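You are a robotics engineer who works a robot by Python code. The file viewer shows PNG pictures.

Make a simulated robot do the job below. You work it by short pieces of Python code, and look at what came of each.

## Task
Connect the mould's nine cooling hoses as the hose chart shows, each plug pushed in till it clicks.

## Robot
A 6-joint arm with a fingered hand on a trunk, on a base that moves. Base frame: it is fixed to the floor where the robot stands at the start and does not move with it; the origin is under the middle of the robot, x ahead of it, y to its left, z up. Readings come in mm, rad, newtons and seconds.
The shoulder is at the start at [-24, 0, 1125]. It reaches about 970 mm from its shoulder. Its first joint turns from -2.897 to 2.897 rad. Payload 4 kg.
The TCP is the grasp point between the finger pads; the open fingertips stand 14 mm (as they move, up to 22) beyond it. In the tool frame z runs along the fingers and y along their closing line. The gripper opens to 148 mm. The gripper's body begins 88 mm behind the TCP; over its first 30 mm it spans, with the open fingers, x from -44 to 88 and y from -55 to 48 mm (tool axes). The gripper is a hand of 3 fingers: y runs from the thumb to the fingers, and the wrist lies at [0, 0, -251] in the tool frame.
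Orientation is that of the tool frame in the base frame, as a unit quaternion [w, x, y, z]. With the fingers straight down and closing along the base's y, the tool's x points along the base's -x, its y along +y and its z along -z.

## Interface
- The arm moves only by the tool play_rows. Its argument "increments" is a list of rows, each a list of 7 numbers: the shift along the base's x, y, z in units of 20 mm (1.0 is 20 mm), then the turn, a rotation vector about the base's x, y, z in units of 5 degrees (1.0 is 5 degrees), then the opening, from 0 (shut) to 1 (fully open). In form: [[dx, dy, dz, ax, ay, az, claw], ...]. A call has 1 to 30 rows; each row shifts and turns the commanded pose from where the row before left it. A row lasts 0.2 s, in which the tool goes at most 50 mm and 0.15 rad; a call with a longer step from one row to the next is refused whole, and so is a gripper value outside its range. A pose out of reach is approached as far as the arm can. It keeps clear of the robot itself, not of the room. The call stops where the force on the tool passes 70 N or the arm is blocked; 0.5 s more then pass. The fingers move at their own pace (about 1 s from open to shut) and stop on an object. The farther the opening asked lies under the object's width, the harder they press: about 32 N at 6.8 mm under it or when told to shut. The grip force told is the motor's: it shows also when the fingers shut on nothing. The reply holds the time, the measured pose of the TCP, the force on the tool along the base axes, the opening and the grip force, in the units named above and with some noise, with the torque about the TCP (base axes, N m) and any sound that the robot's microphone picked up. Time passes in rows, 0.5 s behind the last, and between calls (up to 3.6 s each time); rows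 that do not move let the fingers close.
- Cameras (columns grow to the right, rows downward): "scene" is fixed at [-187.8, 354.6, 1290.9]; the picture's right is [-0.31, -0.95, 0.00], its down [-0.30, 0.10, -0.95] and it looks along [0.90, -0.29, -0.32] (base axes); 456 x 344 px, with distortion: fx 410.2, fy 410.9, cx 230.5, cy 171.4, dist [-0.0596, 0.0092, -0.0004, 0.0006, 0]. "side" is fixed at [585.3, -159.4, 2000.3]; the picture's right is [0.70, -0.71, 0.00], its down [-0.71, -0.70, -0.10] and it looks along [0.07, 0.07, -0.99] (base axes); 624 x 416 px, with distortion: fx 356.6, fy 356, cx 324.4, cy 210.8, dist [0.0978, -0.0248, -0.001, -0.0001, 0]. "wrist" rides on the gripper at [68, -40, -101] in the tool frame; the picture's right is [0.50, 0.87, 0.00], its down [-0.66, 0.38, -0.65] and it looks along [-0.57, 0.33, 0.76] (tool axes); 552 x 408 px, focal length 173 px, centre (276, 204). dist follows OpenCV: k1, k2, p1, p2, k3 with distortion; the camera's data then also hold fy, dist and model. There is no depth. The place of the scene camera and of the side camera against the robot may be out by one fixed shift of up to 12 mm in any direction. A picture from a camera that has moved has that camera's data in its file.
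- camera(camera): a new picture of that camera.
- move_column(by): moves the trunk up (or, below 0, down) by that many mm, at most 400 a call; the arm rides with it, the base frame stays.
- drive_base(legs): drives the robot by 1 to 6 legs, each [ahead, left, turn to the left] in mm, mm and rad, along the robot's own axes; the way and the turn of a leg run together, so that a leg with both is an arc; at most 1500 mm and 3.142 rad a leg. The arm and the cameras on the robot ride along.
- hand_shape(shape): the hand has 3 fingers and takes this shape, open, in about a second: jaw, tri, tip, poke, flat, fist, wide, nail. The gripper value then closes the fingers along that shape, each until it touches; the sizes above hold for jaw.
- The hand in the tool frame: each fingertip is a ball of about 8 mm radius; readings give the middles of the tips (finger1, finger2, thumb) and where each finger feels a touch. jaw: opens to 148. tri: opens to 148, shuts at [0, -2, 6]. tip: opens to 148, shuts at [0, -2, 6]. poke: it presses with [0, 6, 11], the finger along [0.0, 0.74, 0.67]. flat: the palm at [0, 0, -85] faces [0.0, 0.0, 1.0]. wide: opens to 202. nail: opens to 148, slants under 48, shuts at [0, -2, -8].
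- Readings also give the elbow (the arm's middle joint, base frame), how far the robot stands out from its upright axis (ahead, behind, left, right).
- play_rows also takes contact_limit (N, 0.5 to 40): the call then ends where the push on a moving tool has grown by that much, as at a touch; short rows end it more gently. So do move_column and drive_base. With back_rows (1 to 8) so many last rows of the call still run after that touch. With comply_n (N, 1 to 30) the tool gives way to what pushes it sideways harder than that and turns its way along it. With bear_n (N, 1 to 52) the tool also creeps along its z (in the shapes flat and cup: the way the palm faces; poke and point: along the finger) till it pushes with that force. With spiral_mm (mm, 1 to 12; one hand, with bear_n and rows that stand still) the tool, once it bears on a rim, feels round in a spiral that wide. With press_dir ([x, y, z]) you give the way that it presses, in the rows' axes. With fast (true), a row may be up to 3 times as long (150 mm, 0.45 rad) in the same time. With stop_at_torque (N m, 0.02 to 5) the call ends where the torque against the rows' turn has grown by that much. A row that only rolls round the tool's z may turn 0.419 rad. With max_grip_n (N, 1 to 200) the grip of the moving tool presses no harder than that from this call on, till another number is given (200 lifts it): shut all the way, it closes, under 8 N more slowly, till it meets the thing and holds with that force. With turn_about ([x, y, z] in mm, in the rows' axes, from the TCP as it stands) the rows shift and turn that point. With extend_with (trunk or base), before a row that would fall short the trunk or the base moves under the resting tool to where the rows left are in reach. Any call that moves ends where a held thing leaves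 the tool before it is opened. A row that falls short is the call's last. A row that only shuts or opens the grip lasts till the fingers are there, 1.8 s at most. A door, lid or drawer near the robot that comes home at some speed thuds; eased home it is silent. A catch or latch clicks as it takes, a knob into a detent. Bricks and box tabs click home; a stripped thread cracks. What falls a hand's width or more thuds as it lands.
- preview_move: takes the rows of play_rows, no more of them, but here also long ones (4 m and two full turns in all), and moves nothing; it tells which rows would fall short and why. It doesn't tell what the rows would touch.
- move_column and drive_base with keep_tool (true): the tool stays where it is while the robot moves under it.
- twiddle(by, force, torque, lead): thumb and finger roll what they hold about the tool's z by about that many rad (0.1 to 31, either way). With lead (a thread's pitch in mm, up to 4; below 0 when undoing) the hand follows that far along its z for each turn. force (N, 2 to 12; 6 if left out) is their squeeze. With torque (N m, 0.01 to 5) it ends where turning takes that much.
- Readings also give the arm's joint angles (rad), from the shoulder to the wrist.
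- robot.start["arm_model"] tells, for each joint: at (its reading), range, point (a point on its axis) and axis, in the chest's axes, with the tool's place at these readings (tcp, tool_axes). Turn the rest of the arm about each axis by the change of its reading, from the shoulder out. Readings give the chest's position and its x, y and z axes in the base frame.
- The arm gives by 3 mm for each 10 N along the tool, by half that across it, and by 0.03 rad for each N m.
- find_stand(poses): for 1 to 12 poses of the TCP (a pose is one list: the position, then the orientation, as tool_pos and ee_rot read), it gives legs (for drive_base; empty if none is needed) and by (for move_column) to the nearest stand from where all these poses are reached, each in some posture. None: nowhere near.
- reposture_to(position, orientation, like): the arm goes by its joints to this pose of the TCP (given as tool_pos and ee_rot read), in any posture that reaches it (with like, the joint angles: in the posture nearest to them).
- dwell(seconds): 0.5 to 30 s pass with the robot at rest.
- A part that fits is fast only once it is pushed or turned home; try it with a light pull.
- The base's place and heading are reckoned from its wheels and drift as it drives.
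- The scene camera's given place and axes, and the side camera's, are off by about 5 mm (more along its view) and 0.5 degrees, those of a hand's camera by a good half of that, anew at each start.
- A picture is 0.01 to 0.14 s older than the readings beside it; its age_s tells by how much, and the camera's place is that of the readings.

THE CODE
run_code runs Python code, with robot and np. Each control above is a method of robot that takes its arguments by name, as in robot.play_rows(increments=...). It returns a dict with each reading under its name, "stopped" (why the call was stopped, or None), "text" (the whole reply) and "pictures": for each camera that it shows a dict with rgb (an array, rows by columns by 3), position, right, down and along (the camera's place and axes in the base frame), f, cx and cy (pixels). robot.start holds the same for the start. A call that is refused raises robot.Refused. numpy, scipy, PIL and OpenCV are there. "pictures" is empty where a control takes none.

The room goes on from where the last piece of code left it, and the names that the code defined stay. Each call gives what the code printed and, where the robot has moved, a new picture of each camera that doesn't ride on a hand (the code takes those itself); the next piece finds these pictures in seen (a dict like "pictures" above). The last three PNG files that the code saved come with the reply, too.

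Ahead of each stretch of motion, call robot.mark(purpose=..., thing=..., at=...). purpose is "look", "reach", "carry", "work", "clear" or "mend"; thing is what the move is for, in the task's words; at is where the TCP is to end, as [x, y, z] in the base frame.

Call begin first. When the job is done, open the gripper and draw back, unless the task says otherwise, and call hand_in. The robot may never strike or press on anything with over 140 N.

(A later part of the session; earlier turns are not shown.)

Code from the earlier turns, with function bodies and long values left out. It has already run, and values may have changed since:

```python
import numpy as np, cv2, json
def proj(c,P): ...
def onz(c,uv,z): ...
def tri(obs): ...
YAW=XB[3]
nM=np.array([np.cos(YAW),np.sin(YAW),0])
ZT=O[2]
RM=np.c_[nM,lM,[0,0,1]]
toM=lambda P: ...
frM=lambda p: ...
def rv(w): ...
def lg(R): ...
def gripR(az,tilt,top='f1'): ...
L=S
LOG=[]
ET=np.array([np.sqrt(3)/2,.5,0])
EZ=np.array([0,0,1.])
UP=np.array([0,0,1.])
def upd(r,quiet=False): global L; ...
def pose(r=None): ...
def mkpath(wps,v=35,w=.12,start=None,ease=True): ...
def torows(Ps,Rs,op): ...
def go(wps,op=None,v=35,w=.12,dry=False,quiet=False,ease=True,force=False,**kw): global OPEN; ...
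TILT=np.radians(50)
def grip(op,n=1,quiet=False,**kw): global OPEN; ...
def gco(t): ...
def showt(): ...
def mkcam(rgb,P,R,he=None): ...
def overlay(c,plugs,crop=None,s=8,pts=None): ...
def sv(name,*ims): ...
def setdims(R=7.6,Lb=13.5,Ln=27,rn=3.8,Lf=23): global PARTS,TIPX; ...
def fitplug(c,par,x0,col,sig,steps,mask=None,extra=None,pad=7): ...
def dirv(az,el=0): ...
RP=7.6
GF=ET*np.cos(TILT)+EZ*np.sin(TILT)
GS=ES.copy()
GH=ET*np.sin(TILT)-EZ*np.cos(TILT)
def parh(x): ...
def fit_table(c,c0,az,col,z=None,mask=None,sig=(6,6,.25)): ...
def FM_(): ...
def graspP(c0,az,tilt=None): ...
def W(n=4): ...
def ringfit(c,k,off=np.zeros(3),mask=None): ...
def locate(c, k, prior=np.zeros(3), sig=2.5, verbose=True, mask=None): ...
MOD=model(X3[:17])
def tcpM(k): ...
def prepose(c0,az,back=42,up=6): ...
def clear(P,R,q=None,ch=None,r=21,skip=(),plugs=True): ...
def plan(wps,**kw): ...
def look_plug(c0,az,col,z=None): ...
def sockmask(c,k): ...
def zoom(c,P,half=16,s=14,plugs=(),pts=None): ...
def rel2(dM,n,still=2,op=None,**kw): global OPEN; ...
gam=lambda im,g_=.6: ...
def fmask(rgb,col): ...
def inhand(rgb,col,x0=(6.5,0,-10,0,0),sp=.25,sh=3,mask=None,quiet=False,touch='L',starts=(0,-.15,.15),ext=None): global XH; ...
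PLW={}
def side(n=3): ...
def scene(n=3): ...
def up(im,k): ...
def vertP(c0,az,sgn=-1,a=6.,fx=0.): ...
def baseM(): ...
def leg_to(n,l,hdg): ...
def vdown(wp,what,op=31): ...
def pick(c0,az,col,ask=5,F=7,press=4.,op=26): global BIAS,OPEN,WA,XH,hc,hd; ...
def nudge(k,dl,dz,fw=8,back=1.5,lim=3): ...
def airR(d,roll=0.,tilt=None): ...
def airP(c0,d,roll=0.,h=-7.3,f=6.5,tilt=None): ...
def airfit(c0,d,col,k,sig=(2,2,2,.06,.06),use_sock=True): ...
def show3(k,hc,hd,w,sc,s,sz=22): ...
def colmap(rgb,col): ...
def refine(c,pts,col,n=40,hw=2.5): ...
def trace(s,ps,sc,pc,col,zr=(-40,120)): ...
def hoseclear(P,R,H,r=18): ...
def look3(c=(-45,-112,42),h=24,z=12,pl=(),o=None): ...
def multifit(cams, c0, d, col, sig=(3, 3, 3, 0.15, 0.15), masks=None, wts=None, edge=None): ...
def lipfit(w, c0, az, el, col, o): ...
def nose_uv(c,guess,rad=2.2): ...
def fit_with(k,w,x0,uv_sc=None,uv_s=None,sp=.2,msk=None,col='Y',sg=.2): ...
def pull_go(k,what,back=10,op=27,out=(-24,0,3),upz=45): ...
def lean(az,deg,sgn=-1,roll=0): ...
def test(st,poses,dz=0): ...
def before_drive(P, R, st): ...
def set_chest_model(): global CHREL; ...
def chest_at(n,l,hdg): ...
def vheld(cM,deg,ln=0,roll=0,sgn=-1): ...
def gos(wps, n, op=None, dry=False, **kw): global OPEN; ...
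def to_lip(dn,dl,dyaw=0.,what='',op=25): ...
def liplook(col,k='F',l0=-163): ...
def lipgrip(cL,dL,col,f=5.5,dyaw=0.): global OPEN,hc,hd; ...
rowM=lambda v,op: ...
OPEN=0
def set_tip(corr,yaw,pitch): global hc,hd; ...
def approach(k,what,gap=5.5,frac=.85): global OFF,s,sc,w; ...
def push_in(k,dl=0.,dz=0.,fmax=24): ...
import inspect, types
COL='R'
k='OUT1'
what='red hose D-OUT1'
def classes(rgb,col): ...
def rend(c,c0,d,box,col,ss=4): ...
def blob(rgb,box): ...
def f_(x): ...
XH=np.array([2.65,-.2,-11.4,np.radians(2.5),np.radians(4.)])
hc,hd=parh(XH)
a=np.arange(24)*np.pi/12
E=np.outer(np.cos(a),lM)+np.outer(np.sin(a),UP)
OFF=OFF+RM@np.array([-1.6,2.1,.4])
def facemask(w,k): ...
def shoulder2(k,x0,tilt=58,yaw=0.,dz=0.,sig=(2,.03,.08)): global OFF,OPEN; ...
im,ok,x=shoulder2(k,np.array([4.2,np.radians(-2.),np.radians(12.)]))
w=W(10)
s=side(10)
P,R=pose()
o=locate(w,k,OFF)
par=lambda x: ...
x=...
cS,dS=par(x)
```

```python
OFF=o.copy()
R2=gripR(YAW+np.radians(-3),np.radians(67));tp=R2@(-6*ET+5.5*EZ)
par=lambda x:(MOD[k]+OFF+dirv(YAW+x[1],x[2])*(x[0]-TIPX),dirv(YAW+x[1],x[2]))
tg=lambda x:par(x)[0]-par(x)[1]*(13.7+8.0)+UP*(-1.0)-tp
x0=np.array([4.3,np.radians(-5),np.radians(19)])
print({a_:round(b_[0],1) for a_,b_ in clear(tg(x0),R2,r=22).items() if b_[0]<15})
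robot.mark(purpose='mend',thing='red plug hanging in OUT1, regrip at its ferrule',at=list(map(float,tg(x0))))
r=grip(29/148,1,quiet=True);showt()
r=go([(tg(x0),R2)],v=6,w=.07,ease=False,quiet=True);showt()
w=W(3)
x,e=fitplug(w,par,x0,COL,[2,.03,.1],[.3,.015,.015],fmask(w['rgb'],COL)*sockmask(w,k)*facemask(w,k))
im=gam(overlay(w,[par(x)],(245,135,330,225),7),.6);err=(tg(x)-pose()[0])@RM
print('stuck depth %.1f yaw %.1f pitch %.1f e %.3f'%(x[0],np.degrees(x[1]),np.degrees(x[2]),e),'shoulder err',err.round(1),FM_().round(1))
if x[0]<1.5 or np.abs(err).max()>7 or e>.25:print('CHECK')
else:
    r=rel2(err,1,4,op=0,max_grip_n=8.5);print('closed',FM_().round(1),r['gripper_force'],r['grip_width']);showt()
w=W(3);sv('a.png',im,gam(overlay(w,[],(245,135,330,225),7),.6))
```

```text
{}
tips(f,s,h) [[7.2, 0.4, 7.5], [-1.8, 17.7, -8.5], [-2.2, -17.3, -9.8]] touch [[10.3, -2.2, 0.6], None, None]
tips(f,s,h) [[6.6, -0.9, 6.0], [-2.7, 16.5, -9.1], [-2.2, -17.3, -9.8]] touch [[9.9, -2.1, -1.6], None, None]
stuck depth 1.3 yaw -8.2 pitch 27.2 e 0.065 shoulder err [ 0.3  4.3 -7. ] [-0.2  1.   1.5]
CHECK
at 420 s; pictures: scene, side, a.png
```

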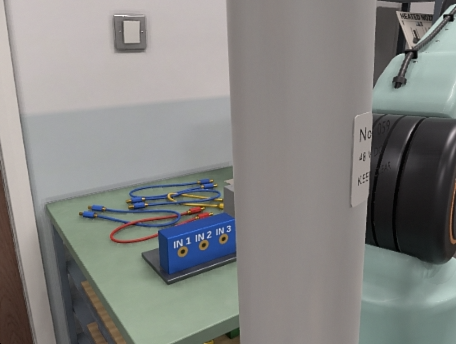

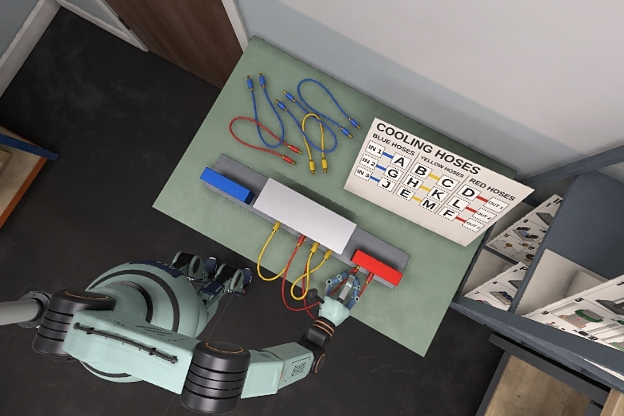

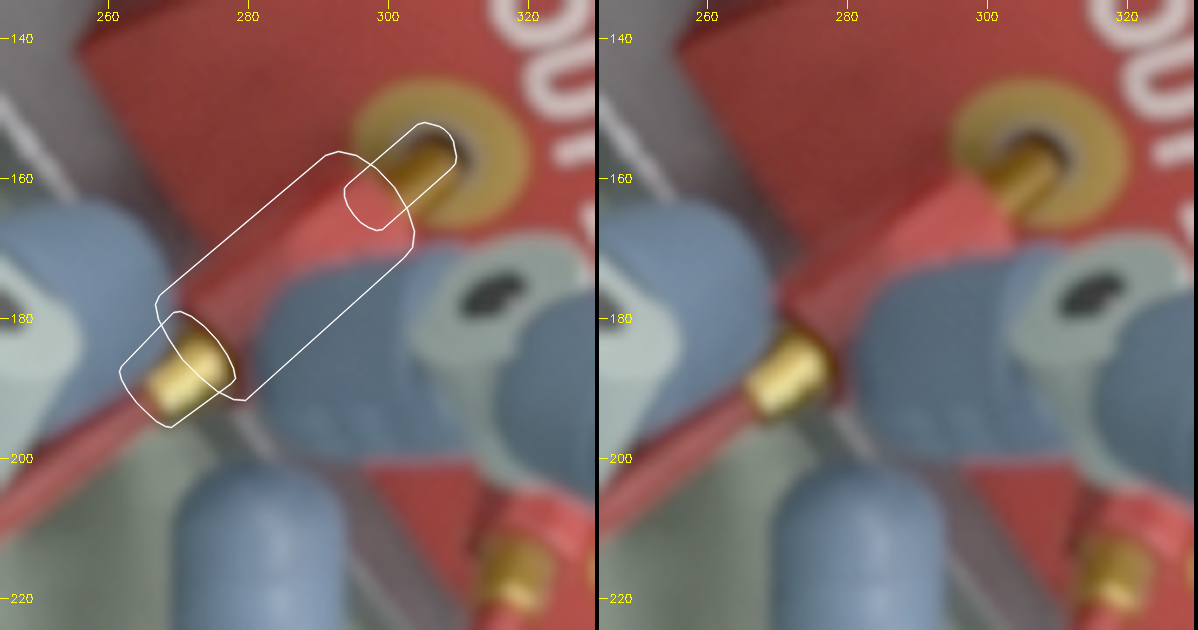

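```python
r=rel2([-3,0,8],2,2);showt();print(FM_())
w=W(5);s=side(5)
x,e=fitplug(w,par,[3,-.1,.4],COL,[2,.05,.15],[.3,.015,.015],fmask(w['rgb'],COL)*sockmask(w,k)*facemask(w,k))
print('stuck depth %.1f yaw %.1f pitch %.1f e %.3f'%(x[0],np.degrees(x[1]),np.degrees(x[2]),e))
cS,dS=par(x)
sv('a.png',gam(overlay(w,[(cS,dS)],(230,130,330,232),7),.55),gam(zoom(s,MOD[k]-24*nM,14,25,plugs=[(cS-OFF,dS)]),.8))
```

```text
tips(f,s,h) [[18.9, 0.1, 13.5], [-3.9, 19.7, -12.9], [-2.6, -19.3, -12.1]] touch []
[0.01 0.27 0.14]
stuck depth 8.7 yaw -11.9 pitch 53.5 e 0.800
at 421 s; pictures: scene, side, a.png
```

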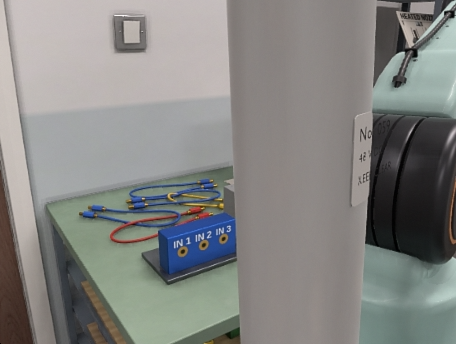

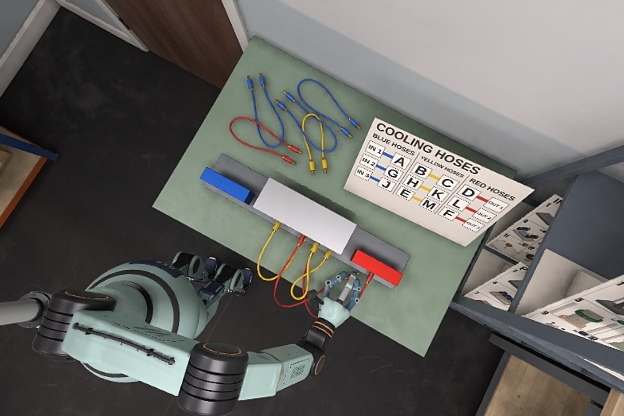

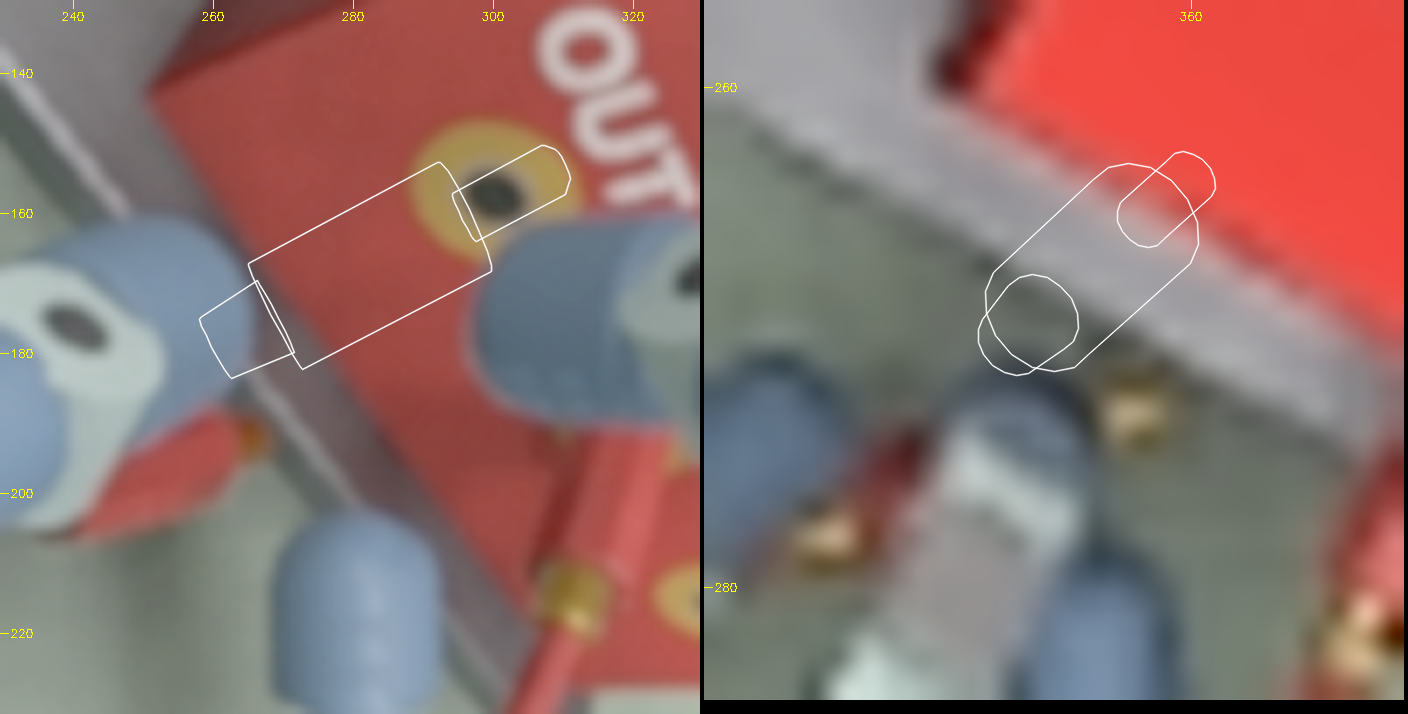

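```python
A=onz(s,(358.8,272.6),ZT+RP);B=onz(s,(345.3,278.1),ZT+RP);d=(A-B)/np.linalg.norm(A-B);c0=B+18.5*d;az=np.arctan2(d[1],d[0])
print(toM(c0),np.degrees(az-YAW))
c1,a1,e=fit_table(w,c0+OFF*[1,1,0],az,'R',mask=fmask(w['rgb'],'R')*facemask(w,k),sig=(3,3,.06));print(toM(c1),np.degrees(a1-YAW),e)
Pp,Rp=prepose(c1,a1,back=36,up=6)
robot.mark(purpose='mend',thing='red hose D-OUT1, fallen plug',at=list(map(float,graspP(c1,a1)[0])))
plan([(Pp,Rp)],r=22)
r=go([(Pp,Rp)],op=26/148,v=14,quiet=True)
c1,a1,im,w=look_plug(c1,a1,'R');sv('a.png',gam(im,.75))
print({a_:(round(b_[0],1),b_[1]) for a_,b_ in clear(*graspP(c1,a1),r=22).items() if b_[0]<25})
```

```text
[ -42.12 -209.78    7.6 ] -39.401973895251835
[ -43.32 -206.56    7.6 ] -39.614833446383436 0.14150573138857073
rows 8 ikerr 0.0000 margin 0.26 maxstep 0.15 minJ6 0.71 qend [ 1.28  0.79  2.12  2.6   0.71 -1.88]
clear {'table': (23.7, 'sph23', 'row0'), 'plugM': (23.7, 'sph24', 'row8'), 'plugOUT2': (19.4, 'sph12', 'row0')}
wrist fit M [ -42.6  -206.24    7.6 ] dir -41.7 moved [0.7 0.3 0. ] err 0.053 dP [-0.67 -2.65  1.44]
{'mould': (np.float64(21.8), 35), 'red': (np.float64(21.0), 3), 'plate': (np.float64(11.9), 20), 'table': (np.float64(-1.8), 11), 'plugM': (np.float64(13.1), 26), 'plugOUT2': (np.float64(24.4), 3)}
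at 423 s; pictures: scene, side, a.png
```

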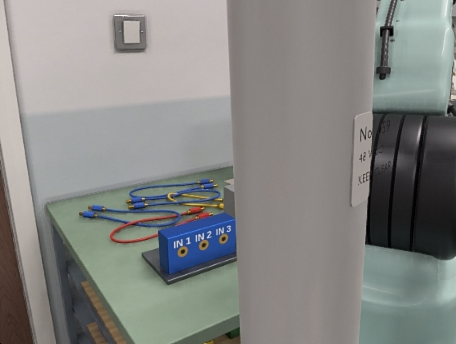

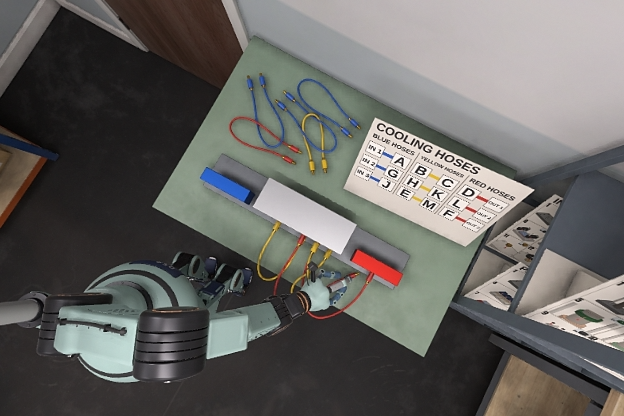

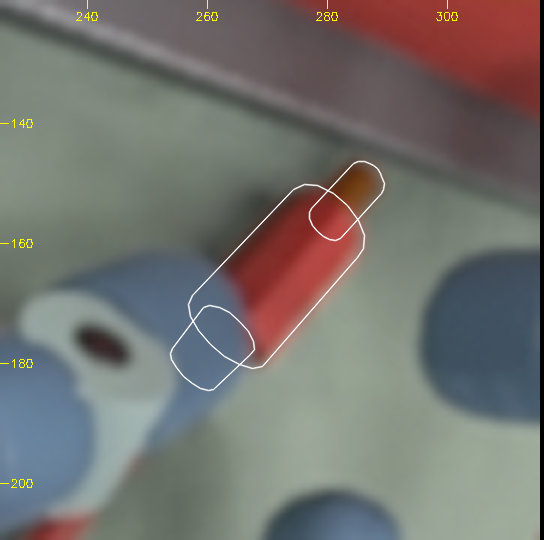

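```python
im=pick(c1-1.5*dirv(a1),a1,'R',F=4.5,ask=7,press=2)
P,R=pose();c=P+R@hc;d=R@hd;print(toM(c),np.degrees(np.arctan2(d[1],d[0])-YAW))
ok=L['grip_width']>14 and abs(XH[2]+10)<3
if ok:
    R2=gripR(YAW+np.radians(-3),np.radians(51));T=frM([-19,-163,0])+OFF*[1,1,0]
    at=lambda v,R_:(T+RM@np.array(v,float)-R_@hc,R_)
    Rm=rv(lg(R2@R.T)*.6)@R
    wp=[(P+RM@np.array([-1,1,11]),R),at([-15,-16,21.5],Rm),at([-5,0,21],R2),at([0,0,19.5],R2),at([0,0,17],R2)]
    robot.mark(purpose='carry',thing=what+', plug onto the lip for a firm grip',at=list(map(float,wp[-1][0])))
    plan(wp,r=15,v=9,w=.1)
    r=go(wp,v=9,w=.1,quiet=True);print(r['stopped'],FM_(),r['grip_width']);showt()
    w=W(4);s=side(4);hc,hd,im2=inhand(w['rgb'],'R',x0=XH,sp=.2,mask=facemask(w,k));P,R=pose()
    print('centre',toM(P+R@hc-OFF*[1,1,0]),'axis',(R@hd)@RM,'tcp',toM(P))
    sv('a.png',im,gam(overlay(w,[(P+R@hc,R@hd)],(235,135,325,225),6,proj(w,[frM([-15,-163+l,7.5])+OFF for l in(-25,-15,15,25)])),.7),gam(zoom(s,P+R@hc-OFF,14,19,plugs=[(P+R@hc-OFF,R@hd)]),.8))
```

```text
STOPPED stopped in row 6: the force on the tool changed by as much as was asked; the commanded pose now lies on the row's line, as far along as the tool got
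down: TCP-Pg [-0.2  0.3  2.5] F [ 0.3 -0.3  1.4]
tips(f,s,h) [[16.9, -0.2, 12.2], [-1.6, 19.4, -11.2], [-1.6, -17.6, -11.2]] touch [None, None, [1.5, -17.0, -21.3]]
grip 3.4 16.7 [ 0.1 -0.1  0.8] None tcp z 18.0
tips(f,s,h) [[9.9, -0.2, 4.8], [0.3, 14.8, -8.8], [-1.1, -12.9, -8.3]] touch [None, [0.2, 8.8, -10.6], [0.2, -8.0, -10.3]]
in hand [  8.43  -0.44 -10.14] yaw,pitch [-4.07 -1.11] tip [ 35.86  -2.39 -10.67] alts [(0.068, -1.1)] res [-0.68]
[ -40.61 -206.55    7.86] -37.16977153136807
rows 11 ikerr 0.0000 margin 0.18 maxstep 0.15 minJ6 0.68 qend [ 1.38  0.94  1.83  1.72  0.85 -1.62]
clear {'mould': (13.2, 'sph3', 'row11'), 'red': (15.0, 'sph3', 'row11'), 'plate': (8.8, 'sph20', 'row11'), 'table': (0.7, 'sph21', 'row0'), 'plugM': (5.9, 'sph23', 'row10')}
None [-0.98 -0.12  0.4 ] 16.7
tips(f,s,h) [[10.4, 0.0, 6.1], [-1.6, 14.3, -10.8], [-0.5, -14.4, -9.3]] touch [None, [-1.3, 7.9, -10.2], [-1.5, -7.4, -9.1]]
in hand [  8.74   0.75 -11.88] yaw,pitch [1.01 1.59] tip [ 36.22   1.24 -11.11] alts [(0.047, 1.6), (0.048, 0.5), (0.048, 0.8)] res [0.99]
centre [ -19.18 -163.85   16.86] axis [ 1.   -0.08  0.05] tcp [ -30.65 -159.85   28.53]
at 430 s; pictures: scene, side, a.png
```

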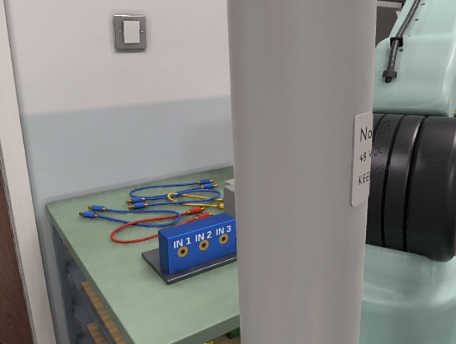

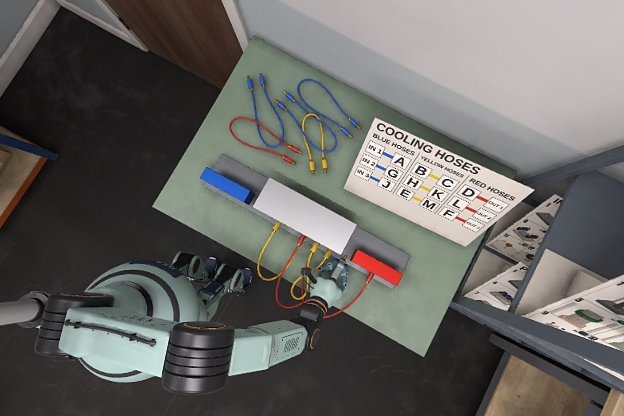

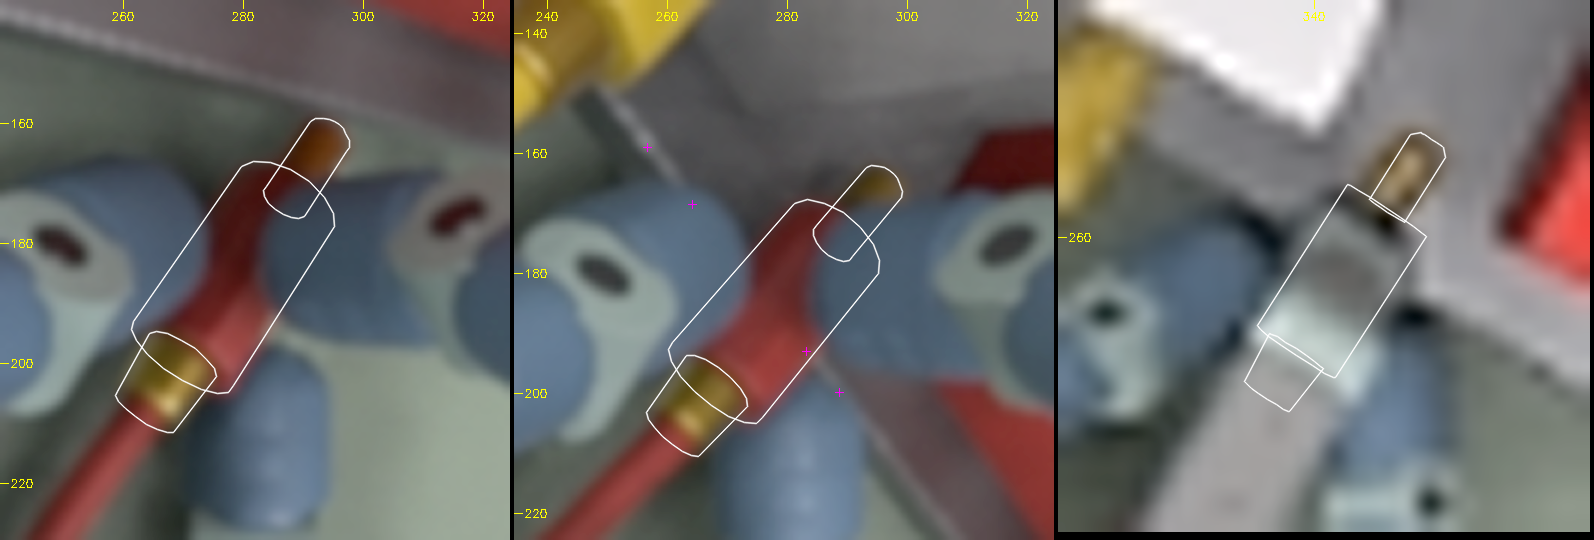

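```python
robot.mark(purpose='reach',thing=what+', firm grip on the plug at the lip',at=list(map(float,pose()[0]+RM@np.array([1.5,-.5,-9]))))
o25=25/148
rows=[rowM([0,0,0],o25),rowM([.5,-.3,-4.5],o25),rowM([.8,-.3,-4.2],o25),rowM([0,0,-.8],0)]+[rowM([0,0,0],0)]*3
OPEN=0;r=upd(robot.play_rows(increments=rows,max_grip_n=18),True);print(r['stopped'],r['gripper_force'],r['grip_width'],FM_(),toM(pose()[0]));showt()
w=W(4);s=side(4);hc,hd,im2=inhand(w['rgb'],'R',x0=(6,0,-3,0,-.1),sp=.2,starts=(0,),mask=facemask(w,k));P,R=pose()
print('centre',toM(P+R@hc-OFF*[1,1,0]),'axis',(R@hd)@RM)
sv('a.png',im2,gam(zoom(s,P+R@hc-OFF,14,19,plugs=[(P+R@hc-OFF,R@hd)]),.8))
```

```text
None 18.3 15.2 [ 0.61 -0.12  3.01] [ -29.23 -161.01   18.13]
tips(f,s,h) [[16.2, -2.3, 10.3], [-0.9, 9.4, -7.7], [0.3, -8.9, -7.6]] touch [[14.2, -1.7, 6.0], [0.9, 6.6, -3.7], [-1.5, -5.9, -4.0]]
in hand [ 6.51  2.55 -1.17] yaw,pitch [15.28 -9.83] tip [32.65  9.69 -5.87] alts [(0.081, -9.8)] res [ 1.06 -1.79]
centre [ -20.32 -166.66   17.1 ] axis [ 0.94 -0.32 -0.15]
at 433 s; pictures: scene, side, a.png
```

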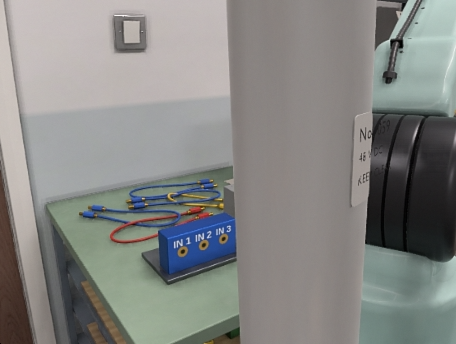

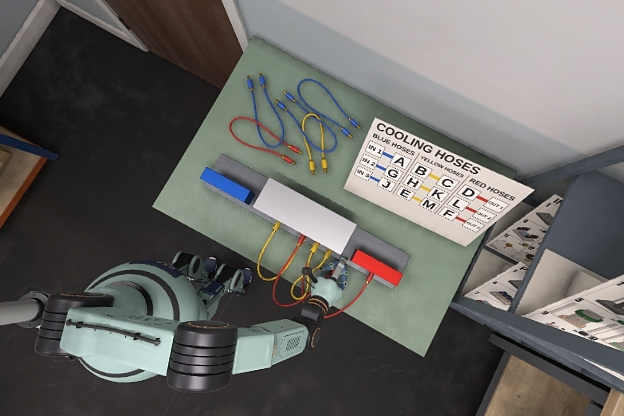

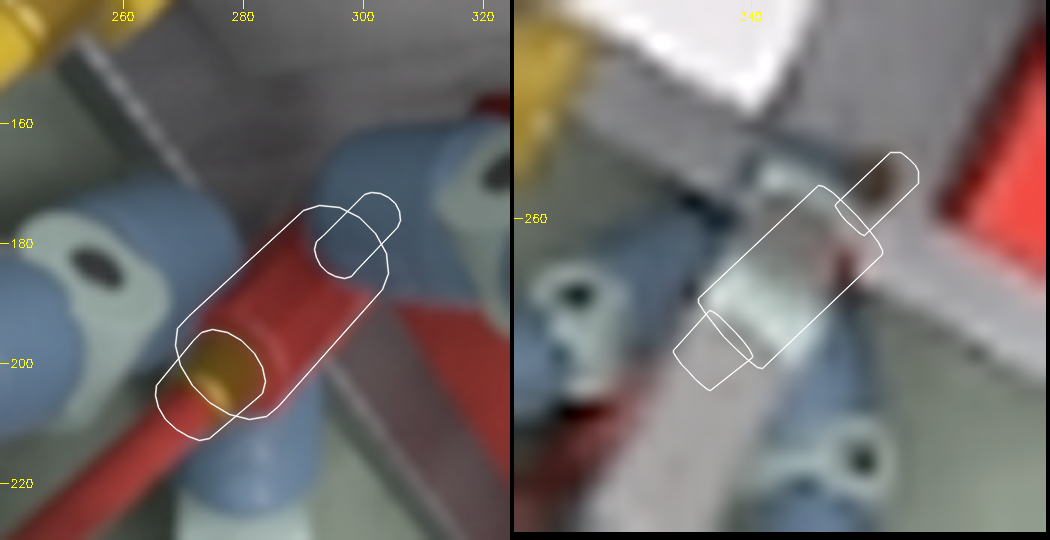

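```python
P,R=pose()
def insR2(frac=.85,roll=0.):
    P,R=pose();v=R@hd;ax=np.cross(v,nM);return rv(nM*np.radians(roll))@rv(ax/np.linalg.norm(ax)*np.arcsin(np.linalg.norm(ax))*frac)@R
for fr in(.7,.85):
  for roll in(0,-10,-18):
    Ri=insR2(fr,roll)
    for dep in(-6,13.7):
        Pi=MOD[k]+OFF+dep*nM-Ri@(hc+TIPX*hd)
        print(fr,roll,dep,(Ri[:,2]@RM).round(2),{a_:(round(b_[0],1),b_[1]) for a_,b_ in clear(Pi-OFF,Ri,r=12).items() if b_[0]<15})
for st in[(-461,214,10),(-440,190,10),(-420,150,12),(-400,124,12)]:
    Ri=insR2(.85,-10);test(st,[(MOD[k]-10*nM-Ri@(hc+TIPX*hd),Ri),vertP(*PLW['Rb1'],-1),(frM([-40,-113,85]),gripR(YAW,np.radians(43))),(frM([-40,-301,50]),gripR(YAW,TILT)),vertP(frM([-60,-310,8]),YAW,-1)])
```

```text
0.7 0 -6 [ 0.83  0.14 -0.54] {'plugOUT2': (np.float64(9.8), 13)}
0.7 0 13.7 [ 0.83  0.14 -0.54] {'red': (np.float64(-1.1), 0), 'plugOUT2': (np.float64(-2.9), 15)}
0.7 -10 -6 [ 0.83  0.04 -0.55] {'plugOUT2': (np.float64(8.7), 13)}
0.7 -10 13.7 [ 0.83  0.04 -0.55] {'red': (np.float64(-1.1), 0), 'plugOUT2': (np.float64(-2.5), 14)}
0.7 -18 -6 [ 0.83 -0.04 -0.55] {'plugOUT2': (np.float64(8.7), 13)}
0.7 -18 13.7 [ 0.83 -0.04 -0.55] {'red': (np.float64(-1.1), 0), 'plugOUT2': (np.float64(-0.8), 14)}
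0.85 0 -6 [ 0.84  0.18 -0.52] {'plugOUT2': (np.float64(7.7), 13)}
0.85 0 13.7 [ 0.84  0.18 -0.52] {'red': (np.float64(-0.7), 0), 'plugOUT2': (np.float64(-5.8), 15)}
0.85 -10 -6 [ 0.84  0.08 -0.54] {'plugOUT2': (np.float64(6.2), 13)}
0.85 -10 13.7 [ 0.84  0.08 -0.54] {'red': (np.float64(-0.7), 0), 'plugOUT2': (np.float64(-5.6), 14)}
0.85 -18 -6 [ 0.84  0.01 -0.55] {'plugOUT2': (np.float64(6.0), 13)}
0.85 -18 13.7 [ 0.84  0.01 -0.55] {'red': (np.float64(-0.7), 0), 'plugOUT2': (np.float64(-3.8), 14)}
(-461, 214, 10) 0 [(508, 0.77), (670, 0.95), (418, 0.44), (574, 1.04), (661, 0.49)]
(-440, 190, 10) 0 [(478, 0.65), (647, 1.04), (386, 0.34), (544, 0.91), (629, 0.48)]
(-420, 150, 12) 0 [(434, 0.5), (626, 1.1), (343, 0.2), (500, 0.74), (586, 0.48)]
(-400, 124, 12) 0 [(404, 0.39), (606, 1.14), (310, 0.1), (469, 0.62), (553, 0.47)]
at 433 s; pictures: none, as the robot has not moved
```

```python
Ri=insR2(.7,-8);Pi=MOD[k]+OFF-15*nM-Ri@(hc+TIPX*hd)
robot.mark(purpose='carry',thing=what+', plug to OUT1',at=list(map(float,Pi)))
wp=[(P+RM@np.array([-3,0,9]),R),(P+RM@np.array([-19,-4,20]),rv(lg(Ri@R.T)*.4)@R),(Pi,Ri)]
print((Pi-P)@RM);plan(wp,r=12,v=11,w=.09)
r=go(wp,v=11,w=.09,quiet=True);print(r['stopped'],FM_(),r['grip_width'],r['gripper_force']);showt()
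w0=W(4);o0=locate(w0,k,OFF);P0,R0=pose()
if r['gripper_force']>10 and r['grip_width']>12:
    r=upd(robot.drive_base(legs=[leg_to(-455,205,10)],keep_tool=True),True);print(r['stopped'],baseM(),((pose()[0]-P0)@RM).round(1),FM_(),r['gripper_force']);showt()
w=W(4);sc=scene();s=side(4);sv('a.png',*show3(k,hc,hd,w,sc,s));sv('b.png',up(w['rgb'],2))
```

```text
[-22.25 -43.33  32.37]
rows 9 ikerr 0.0000 margin 0.73 maxstep 0.05 minJ6 0.85 qend [ 1.49  1.01  1.62  1.47  1.03 -1.66]
clear {'mould': (14.5, 'sph3', 'row0'), 'red': (15.1, 'sph3', 'row0'), 'plate': (3.9, 'sph20', 'row0'), 'table': (1.9, 'sph11', 'row0'), 'plugM': (9.2, 'sph24', 'row1'), 'plugOUT2': (18.1, 'sph13', 'row9')}
None [-0.08  0.44 -0.5 ] 15.1 12.7
tips(f,s,h) [[15.8, -0.7, 9.7], [-1.5, 6.8, -8.1], [0.3, -8.9, -7.6]] touch [[13.0, -1.2, 5.4], [-0.0, 5.0, -4.4], [0.4, -5.9, -2.7]]
rings [] off M [-2.54  2.72  2.18] res None dP [-0.16  0.88  1.36]
None [-456.15  206.5     9.71] [ 2.   0.2 -0.2] [ 0.1  -0.03  0.8 ] 12.8
tips(f,s,h) [[15.8, -0.7, 9.7], [-2.3, 7.9, -7.8], [0.3, -8.9, -7.6]] touch [[13.0, -0.8, 5.7], [-0.2, 5.3, -4.0], [-0.4, -5.3, -2.8]]
at 438 s; pictures: scene, side, a.png, b.png
```

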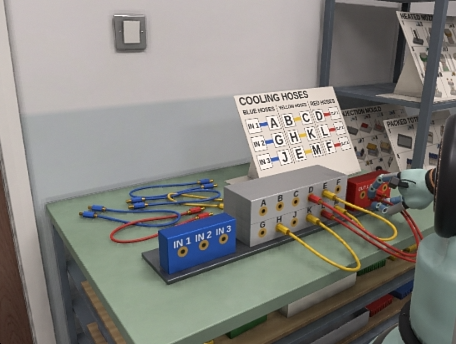

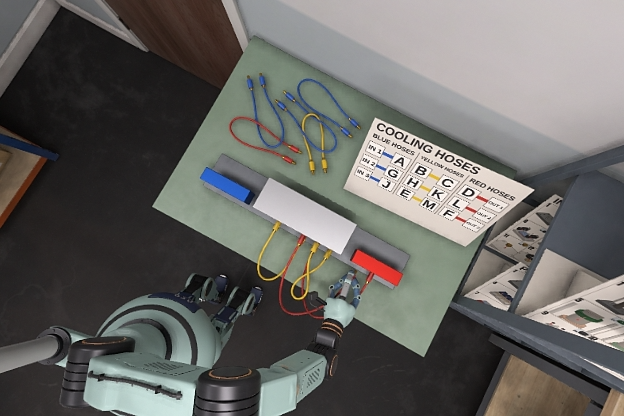

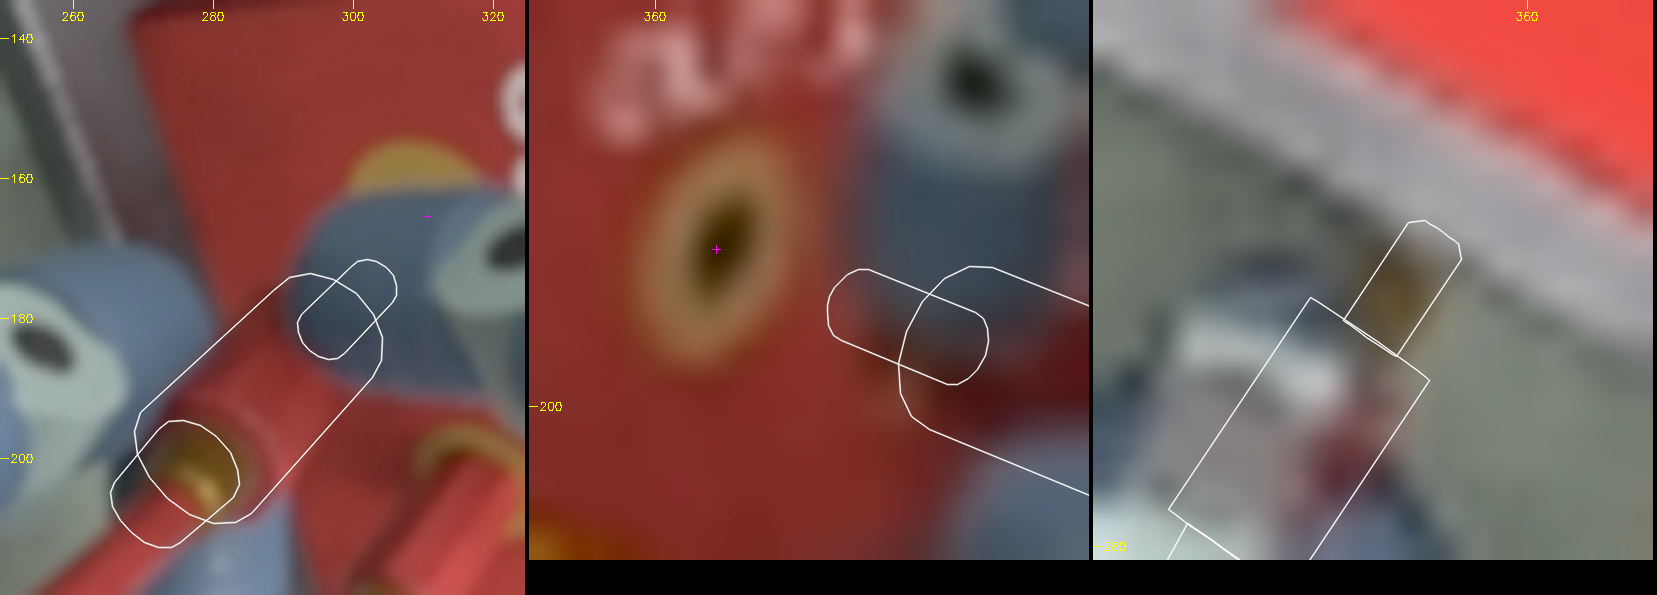

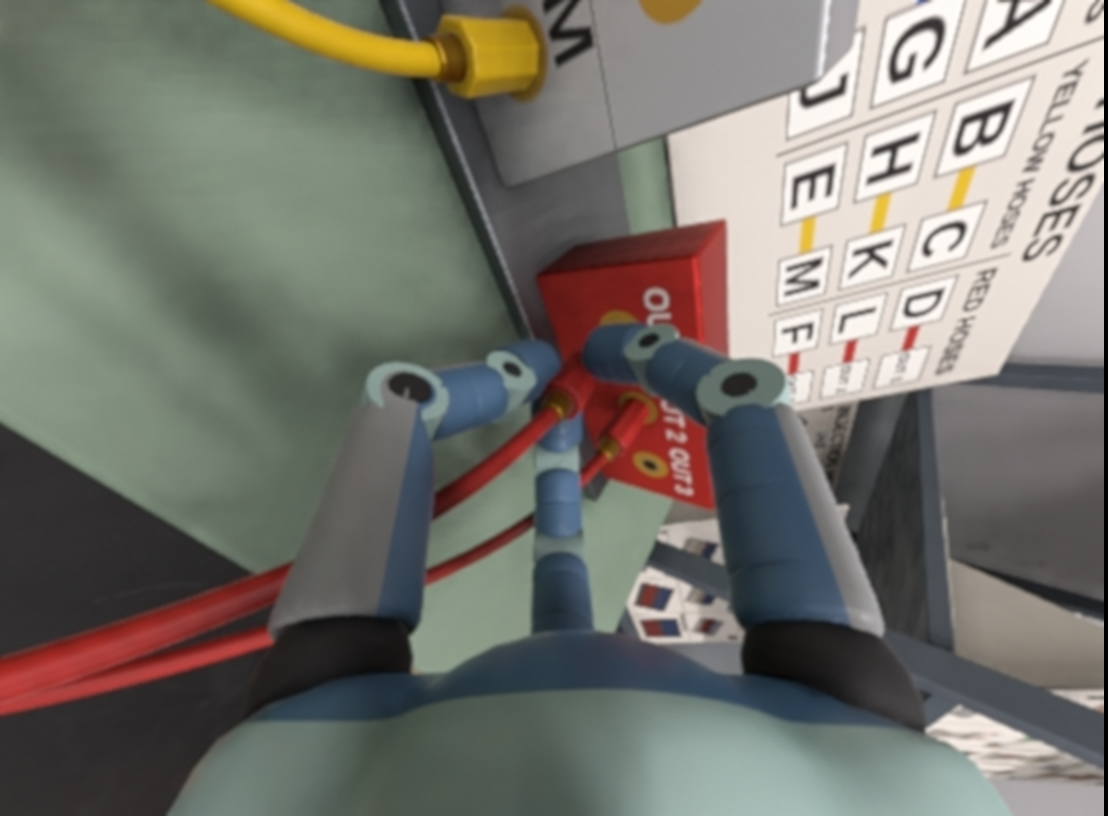

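```python
w=W(10);sc=scene(12);s=side(12)
def bi(c,gain=900):
    f=c['rgb'].astype(np.float32);g=(f[...,1]-f[...,2])/(f.sum(2)+20);o=dict(c);o['rgb']=np.dstack([np.uint8(np.clip(100+g*gain,0,255))]*3);return o
sv('a.png',gam(zoom(sc,MOD[k]-20*nM,12,26),.55),zoom(bi(sc,1500),MOD[k]-20*nM,12,26))
sv('b.png',gam(zoom(s,MOD[k]-24*nM,10,30),.7),zoom(bi(s,1200),MOD[k]-24*nM,10,30))
sv('c.png',gam(overlay(w,[],(255,145,345,245),8,proj(w,np.vstack([MOD[j]+OFF+11*E for j in('OUT1','OUT2','OUT3')]))),.55),overlay(bi(w),[],(255,145,345,245),8))
```

```text
at 438 s; pictures: a.png, b.png, c.png
```

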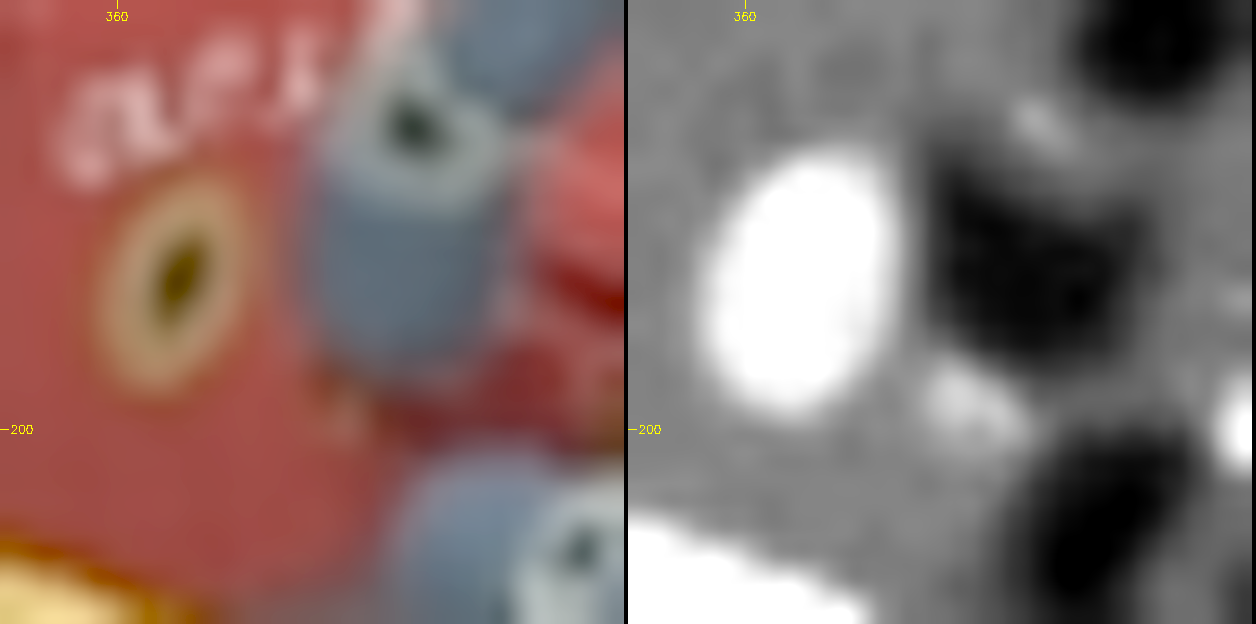

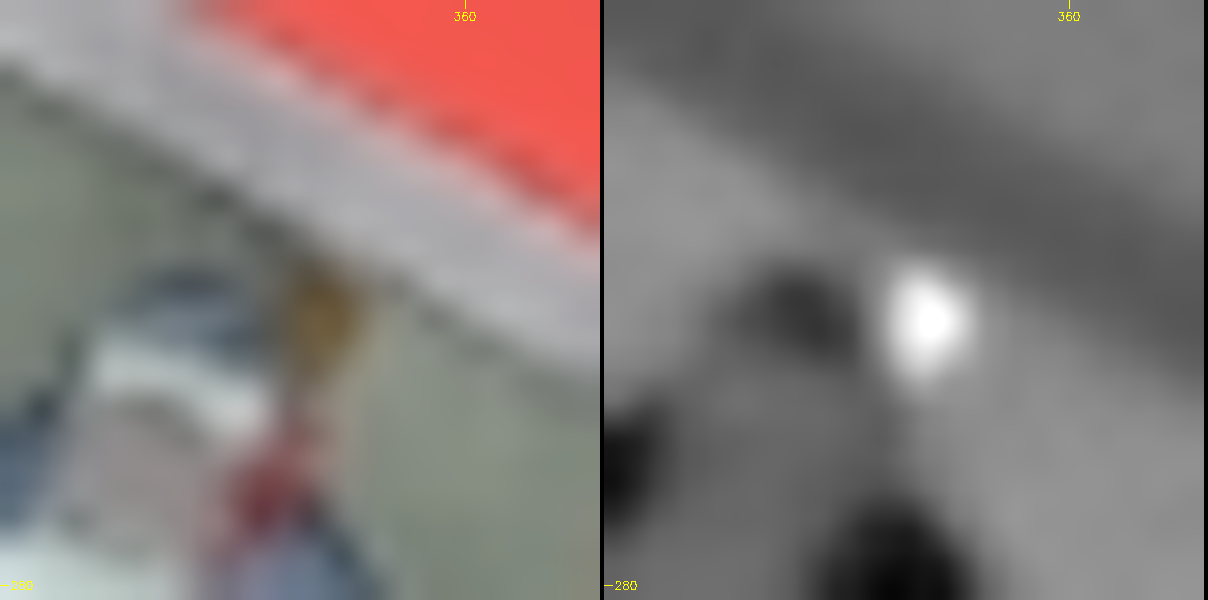

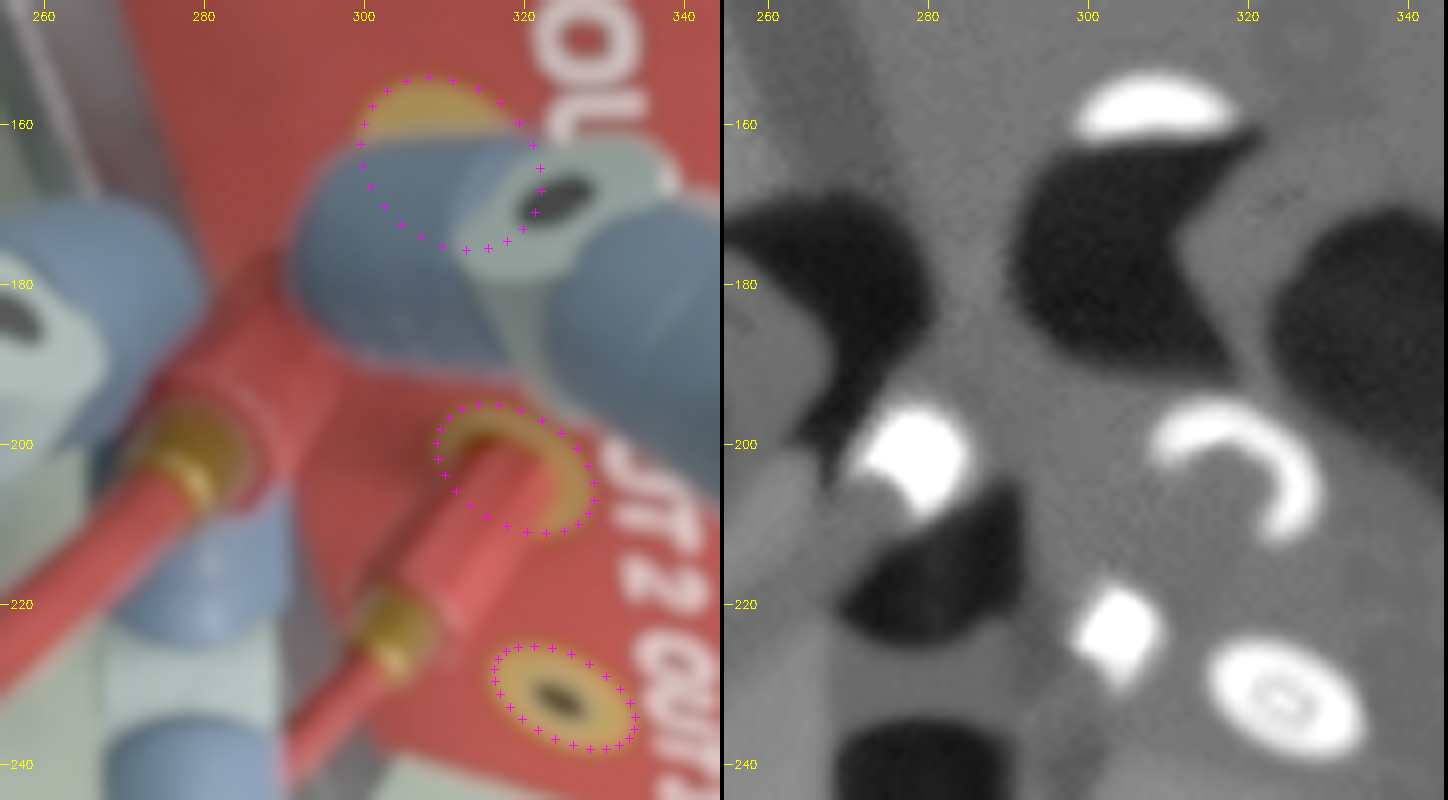

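```python
P,R=pose()
N_,res_=tri([(sc,np.array([368.9,199.15])),(s,np.array([355.2,271.2]))]);print('nose mid',((N_-MOD[k])@RM).round(1),res_)
cT=mkcam(w['rgb'],np.zeros(3),np.eye(3))
Mk=fmask(w['rgb'],'R').copy();Mk[:190]=0;Mk[:,290:]=0
def ext(c0,d):
    T=P+R@(c0+21*d)-OFF
    return np.r_[(proj(sc,[T])[0]-[368.9,199.15])/.25,(proj(s,[T])[0]-[355.2,271.2])/.35]
x,e=fitplug(cT,parh,[5,1.5,-2,.24,-.3],'Rb',[3,2,2,.2,.2],[.3,.3,.3,.015,.015],Mk,lambda x:np.r_[ext(*parh(x)),(x[1]-x[0]*x[3]+0.)/.5])
h2,d2=parh(x);print(x[:3],np.degrees(x[3:]),e,ext(h2,d2).round(1),'tip',(P+R@(h2+TIPX*d2)-OFF-MOD[k])@RM,'axis',(R@d2)@RM)
pl=[(P+R@h2-OFF,R@d2)]
sv('a.png',gam(overlay(w,[(P+R@h2,R@d2)],(250,150,325,225),8),.55),gam(zoom(sc,MOD[k]-24*nM,12,24,plugs=pl),.6),gam(zoom(s,MOD[k]-30*nM,12,24,plugs=pl),.7))
```

```text
nose mid [-22.1   0.1  -5.4] [array([0.2, 0. ]), array([-0. , -0.2])]
[ 6.16  2.56 -3.19] [ 14.68 -21.78] 0.1973898736760583 [-0.4  1.2  1.2 -1.4] tip [-14.45  -1.53  -8.4 ] axis [ 0.96 -0.11 -0.24]
at 438 s; pictures: a.png
```

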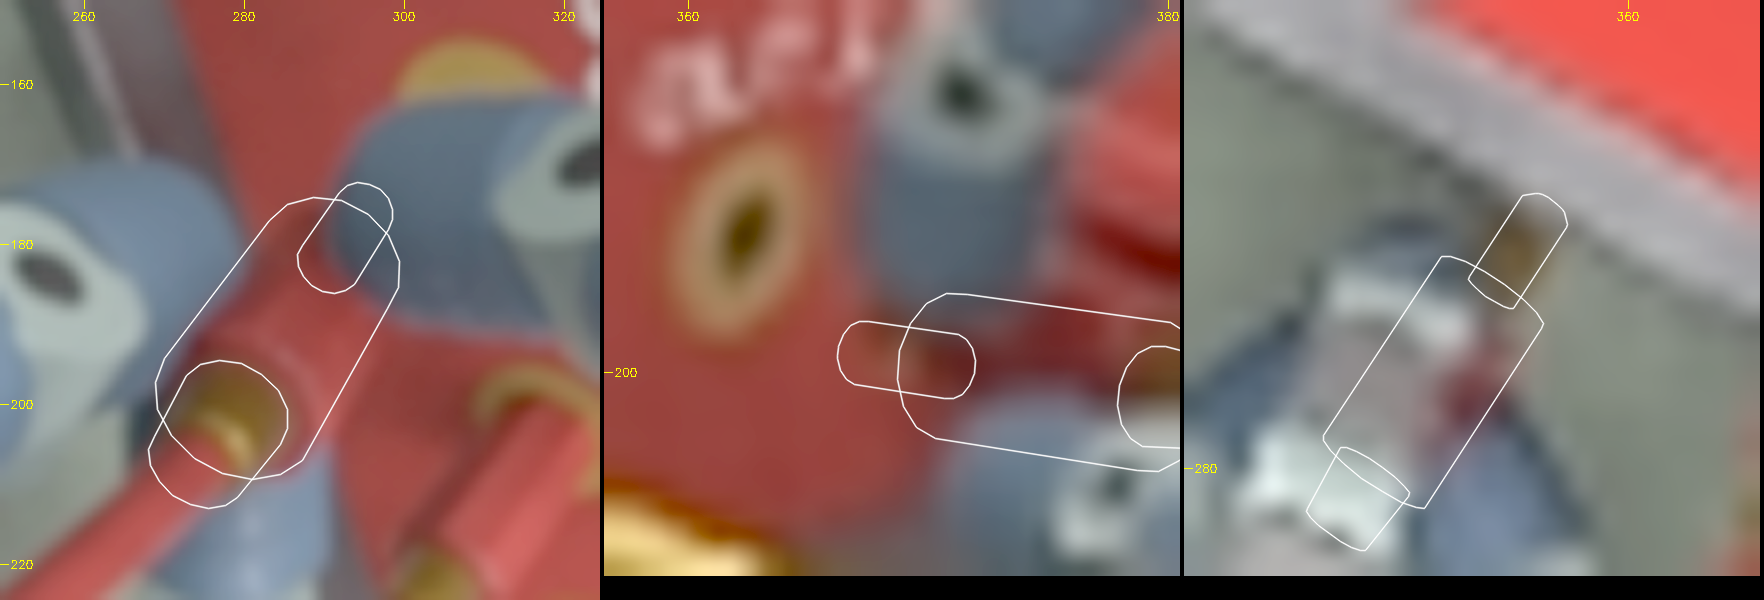

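```python
def balls(c,off):
    out=[]
    for t in L['fingertips']:
        C_=P+R@np.array(t)-off;v=C_-c['position'];v/=np.linalg.norm(v);a_=np.cross(v,UP+.1*nM);a_/=np.linalg.norm(a_);b_=np.cross(v,a_)
        out.append(C_+8*(np.outer(np.cos(a),a_)+np.outer(np.sin(a),b_)))
    return proj(c,np.vstack(out))
a=np.arange(24)*np.pi/12
sv('a.png',gam(overlay(w,[],(250,150,325,230),8,balls(w,0*OFF)),.55),gam(zoom(sc,MOD[k]-30*nM,13,24,pts=balls(sc,OFF)),.6),gam(zoom(s,MOD[k]-32*nM,13,24,pts=balls(s,OFF)),.7))
for t in L['touch']:print(((P+R@np.array(t)-MOD[k]-OFF)@RM).round(1))
for t in L['fingertips']:print('tip',((P+R@np.array(t)-MOD[k]-OFF)@RM).round(1))
```

```text
[-36.    7.2   7.1]
[-46.7  -2.3  -3. ]
[-48.7   8.2  -3.3]
tip [-33.7   8.1  11.3]
tip [-47.8  -5.6  -6.6]
tip [-48.   11.2  -8.5]
at 438 s; pictures: a.png
```

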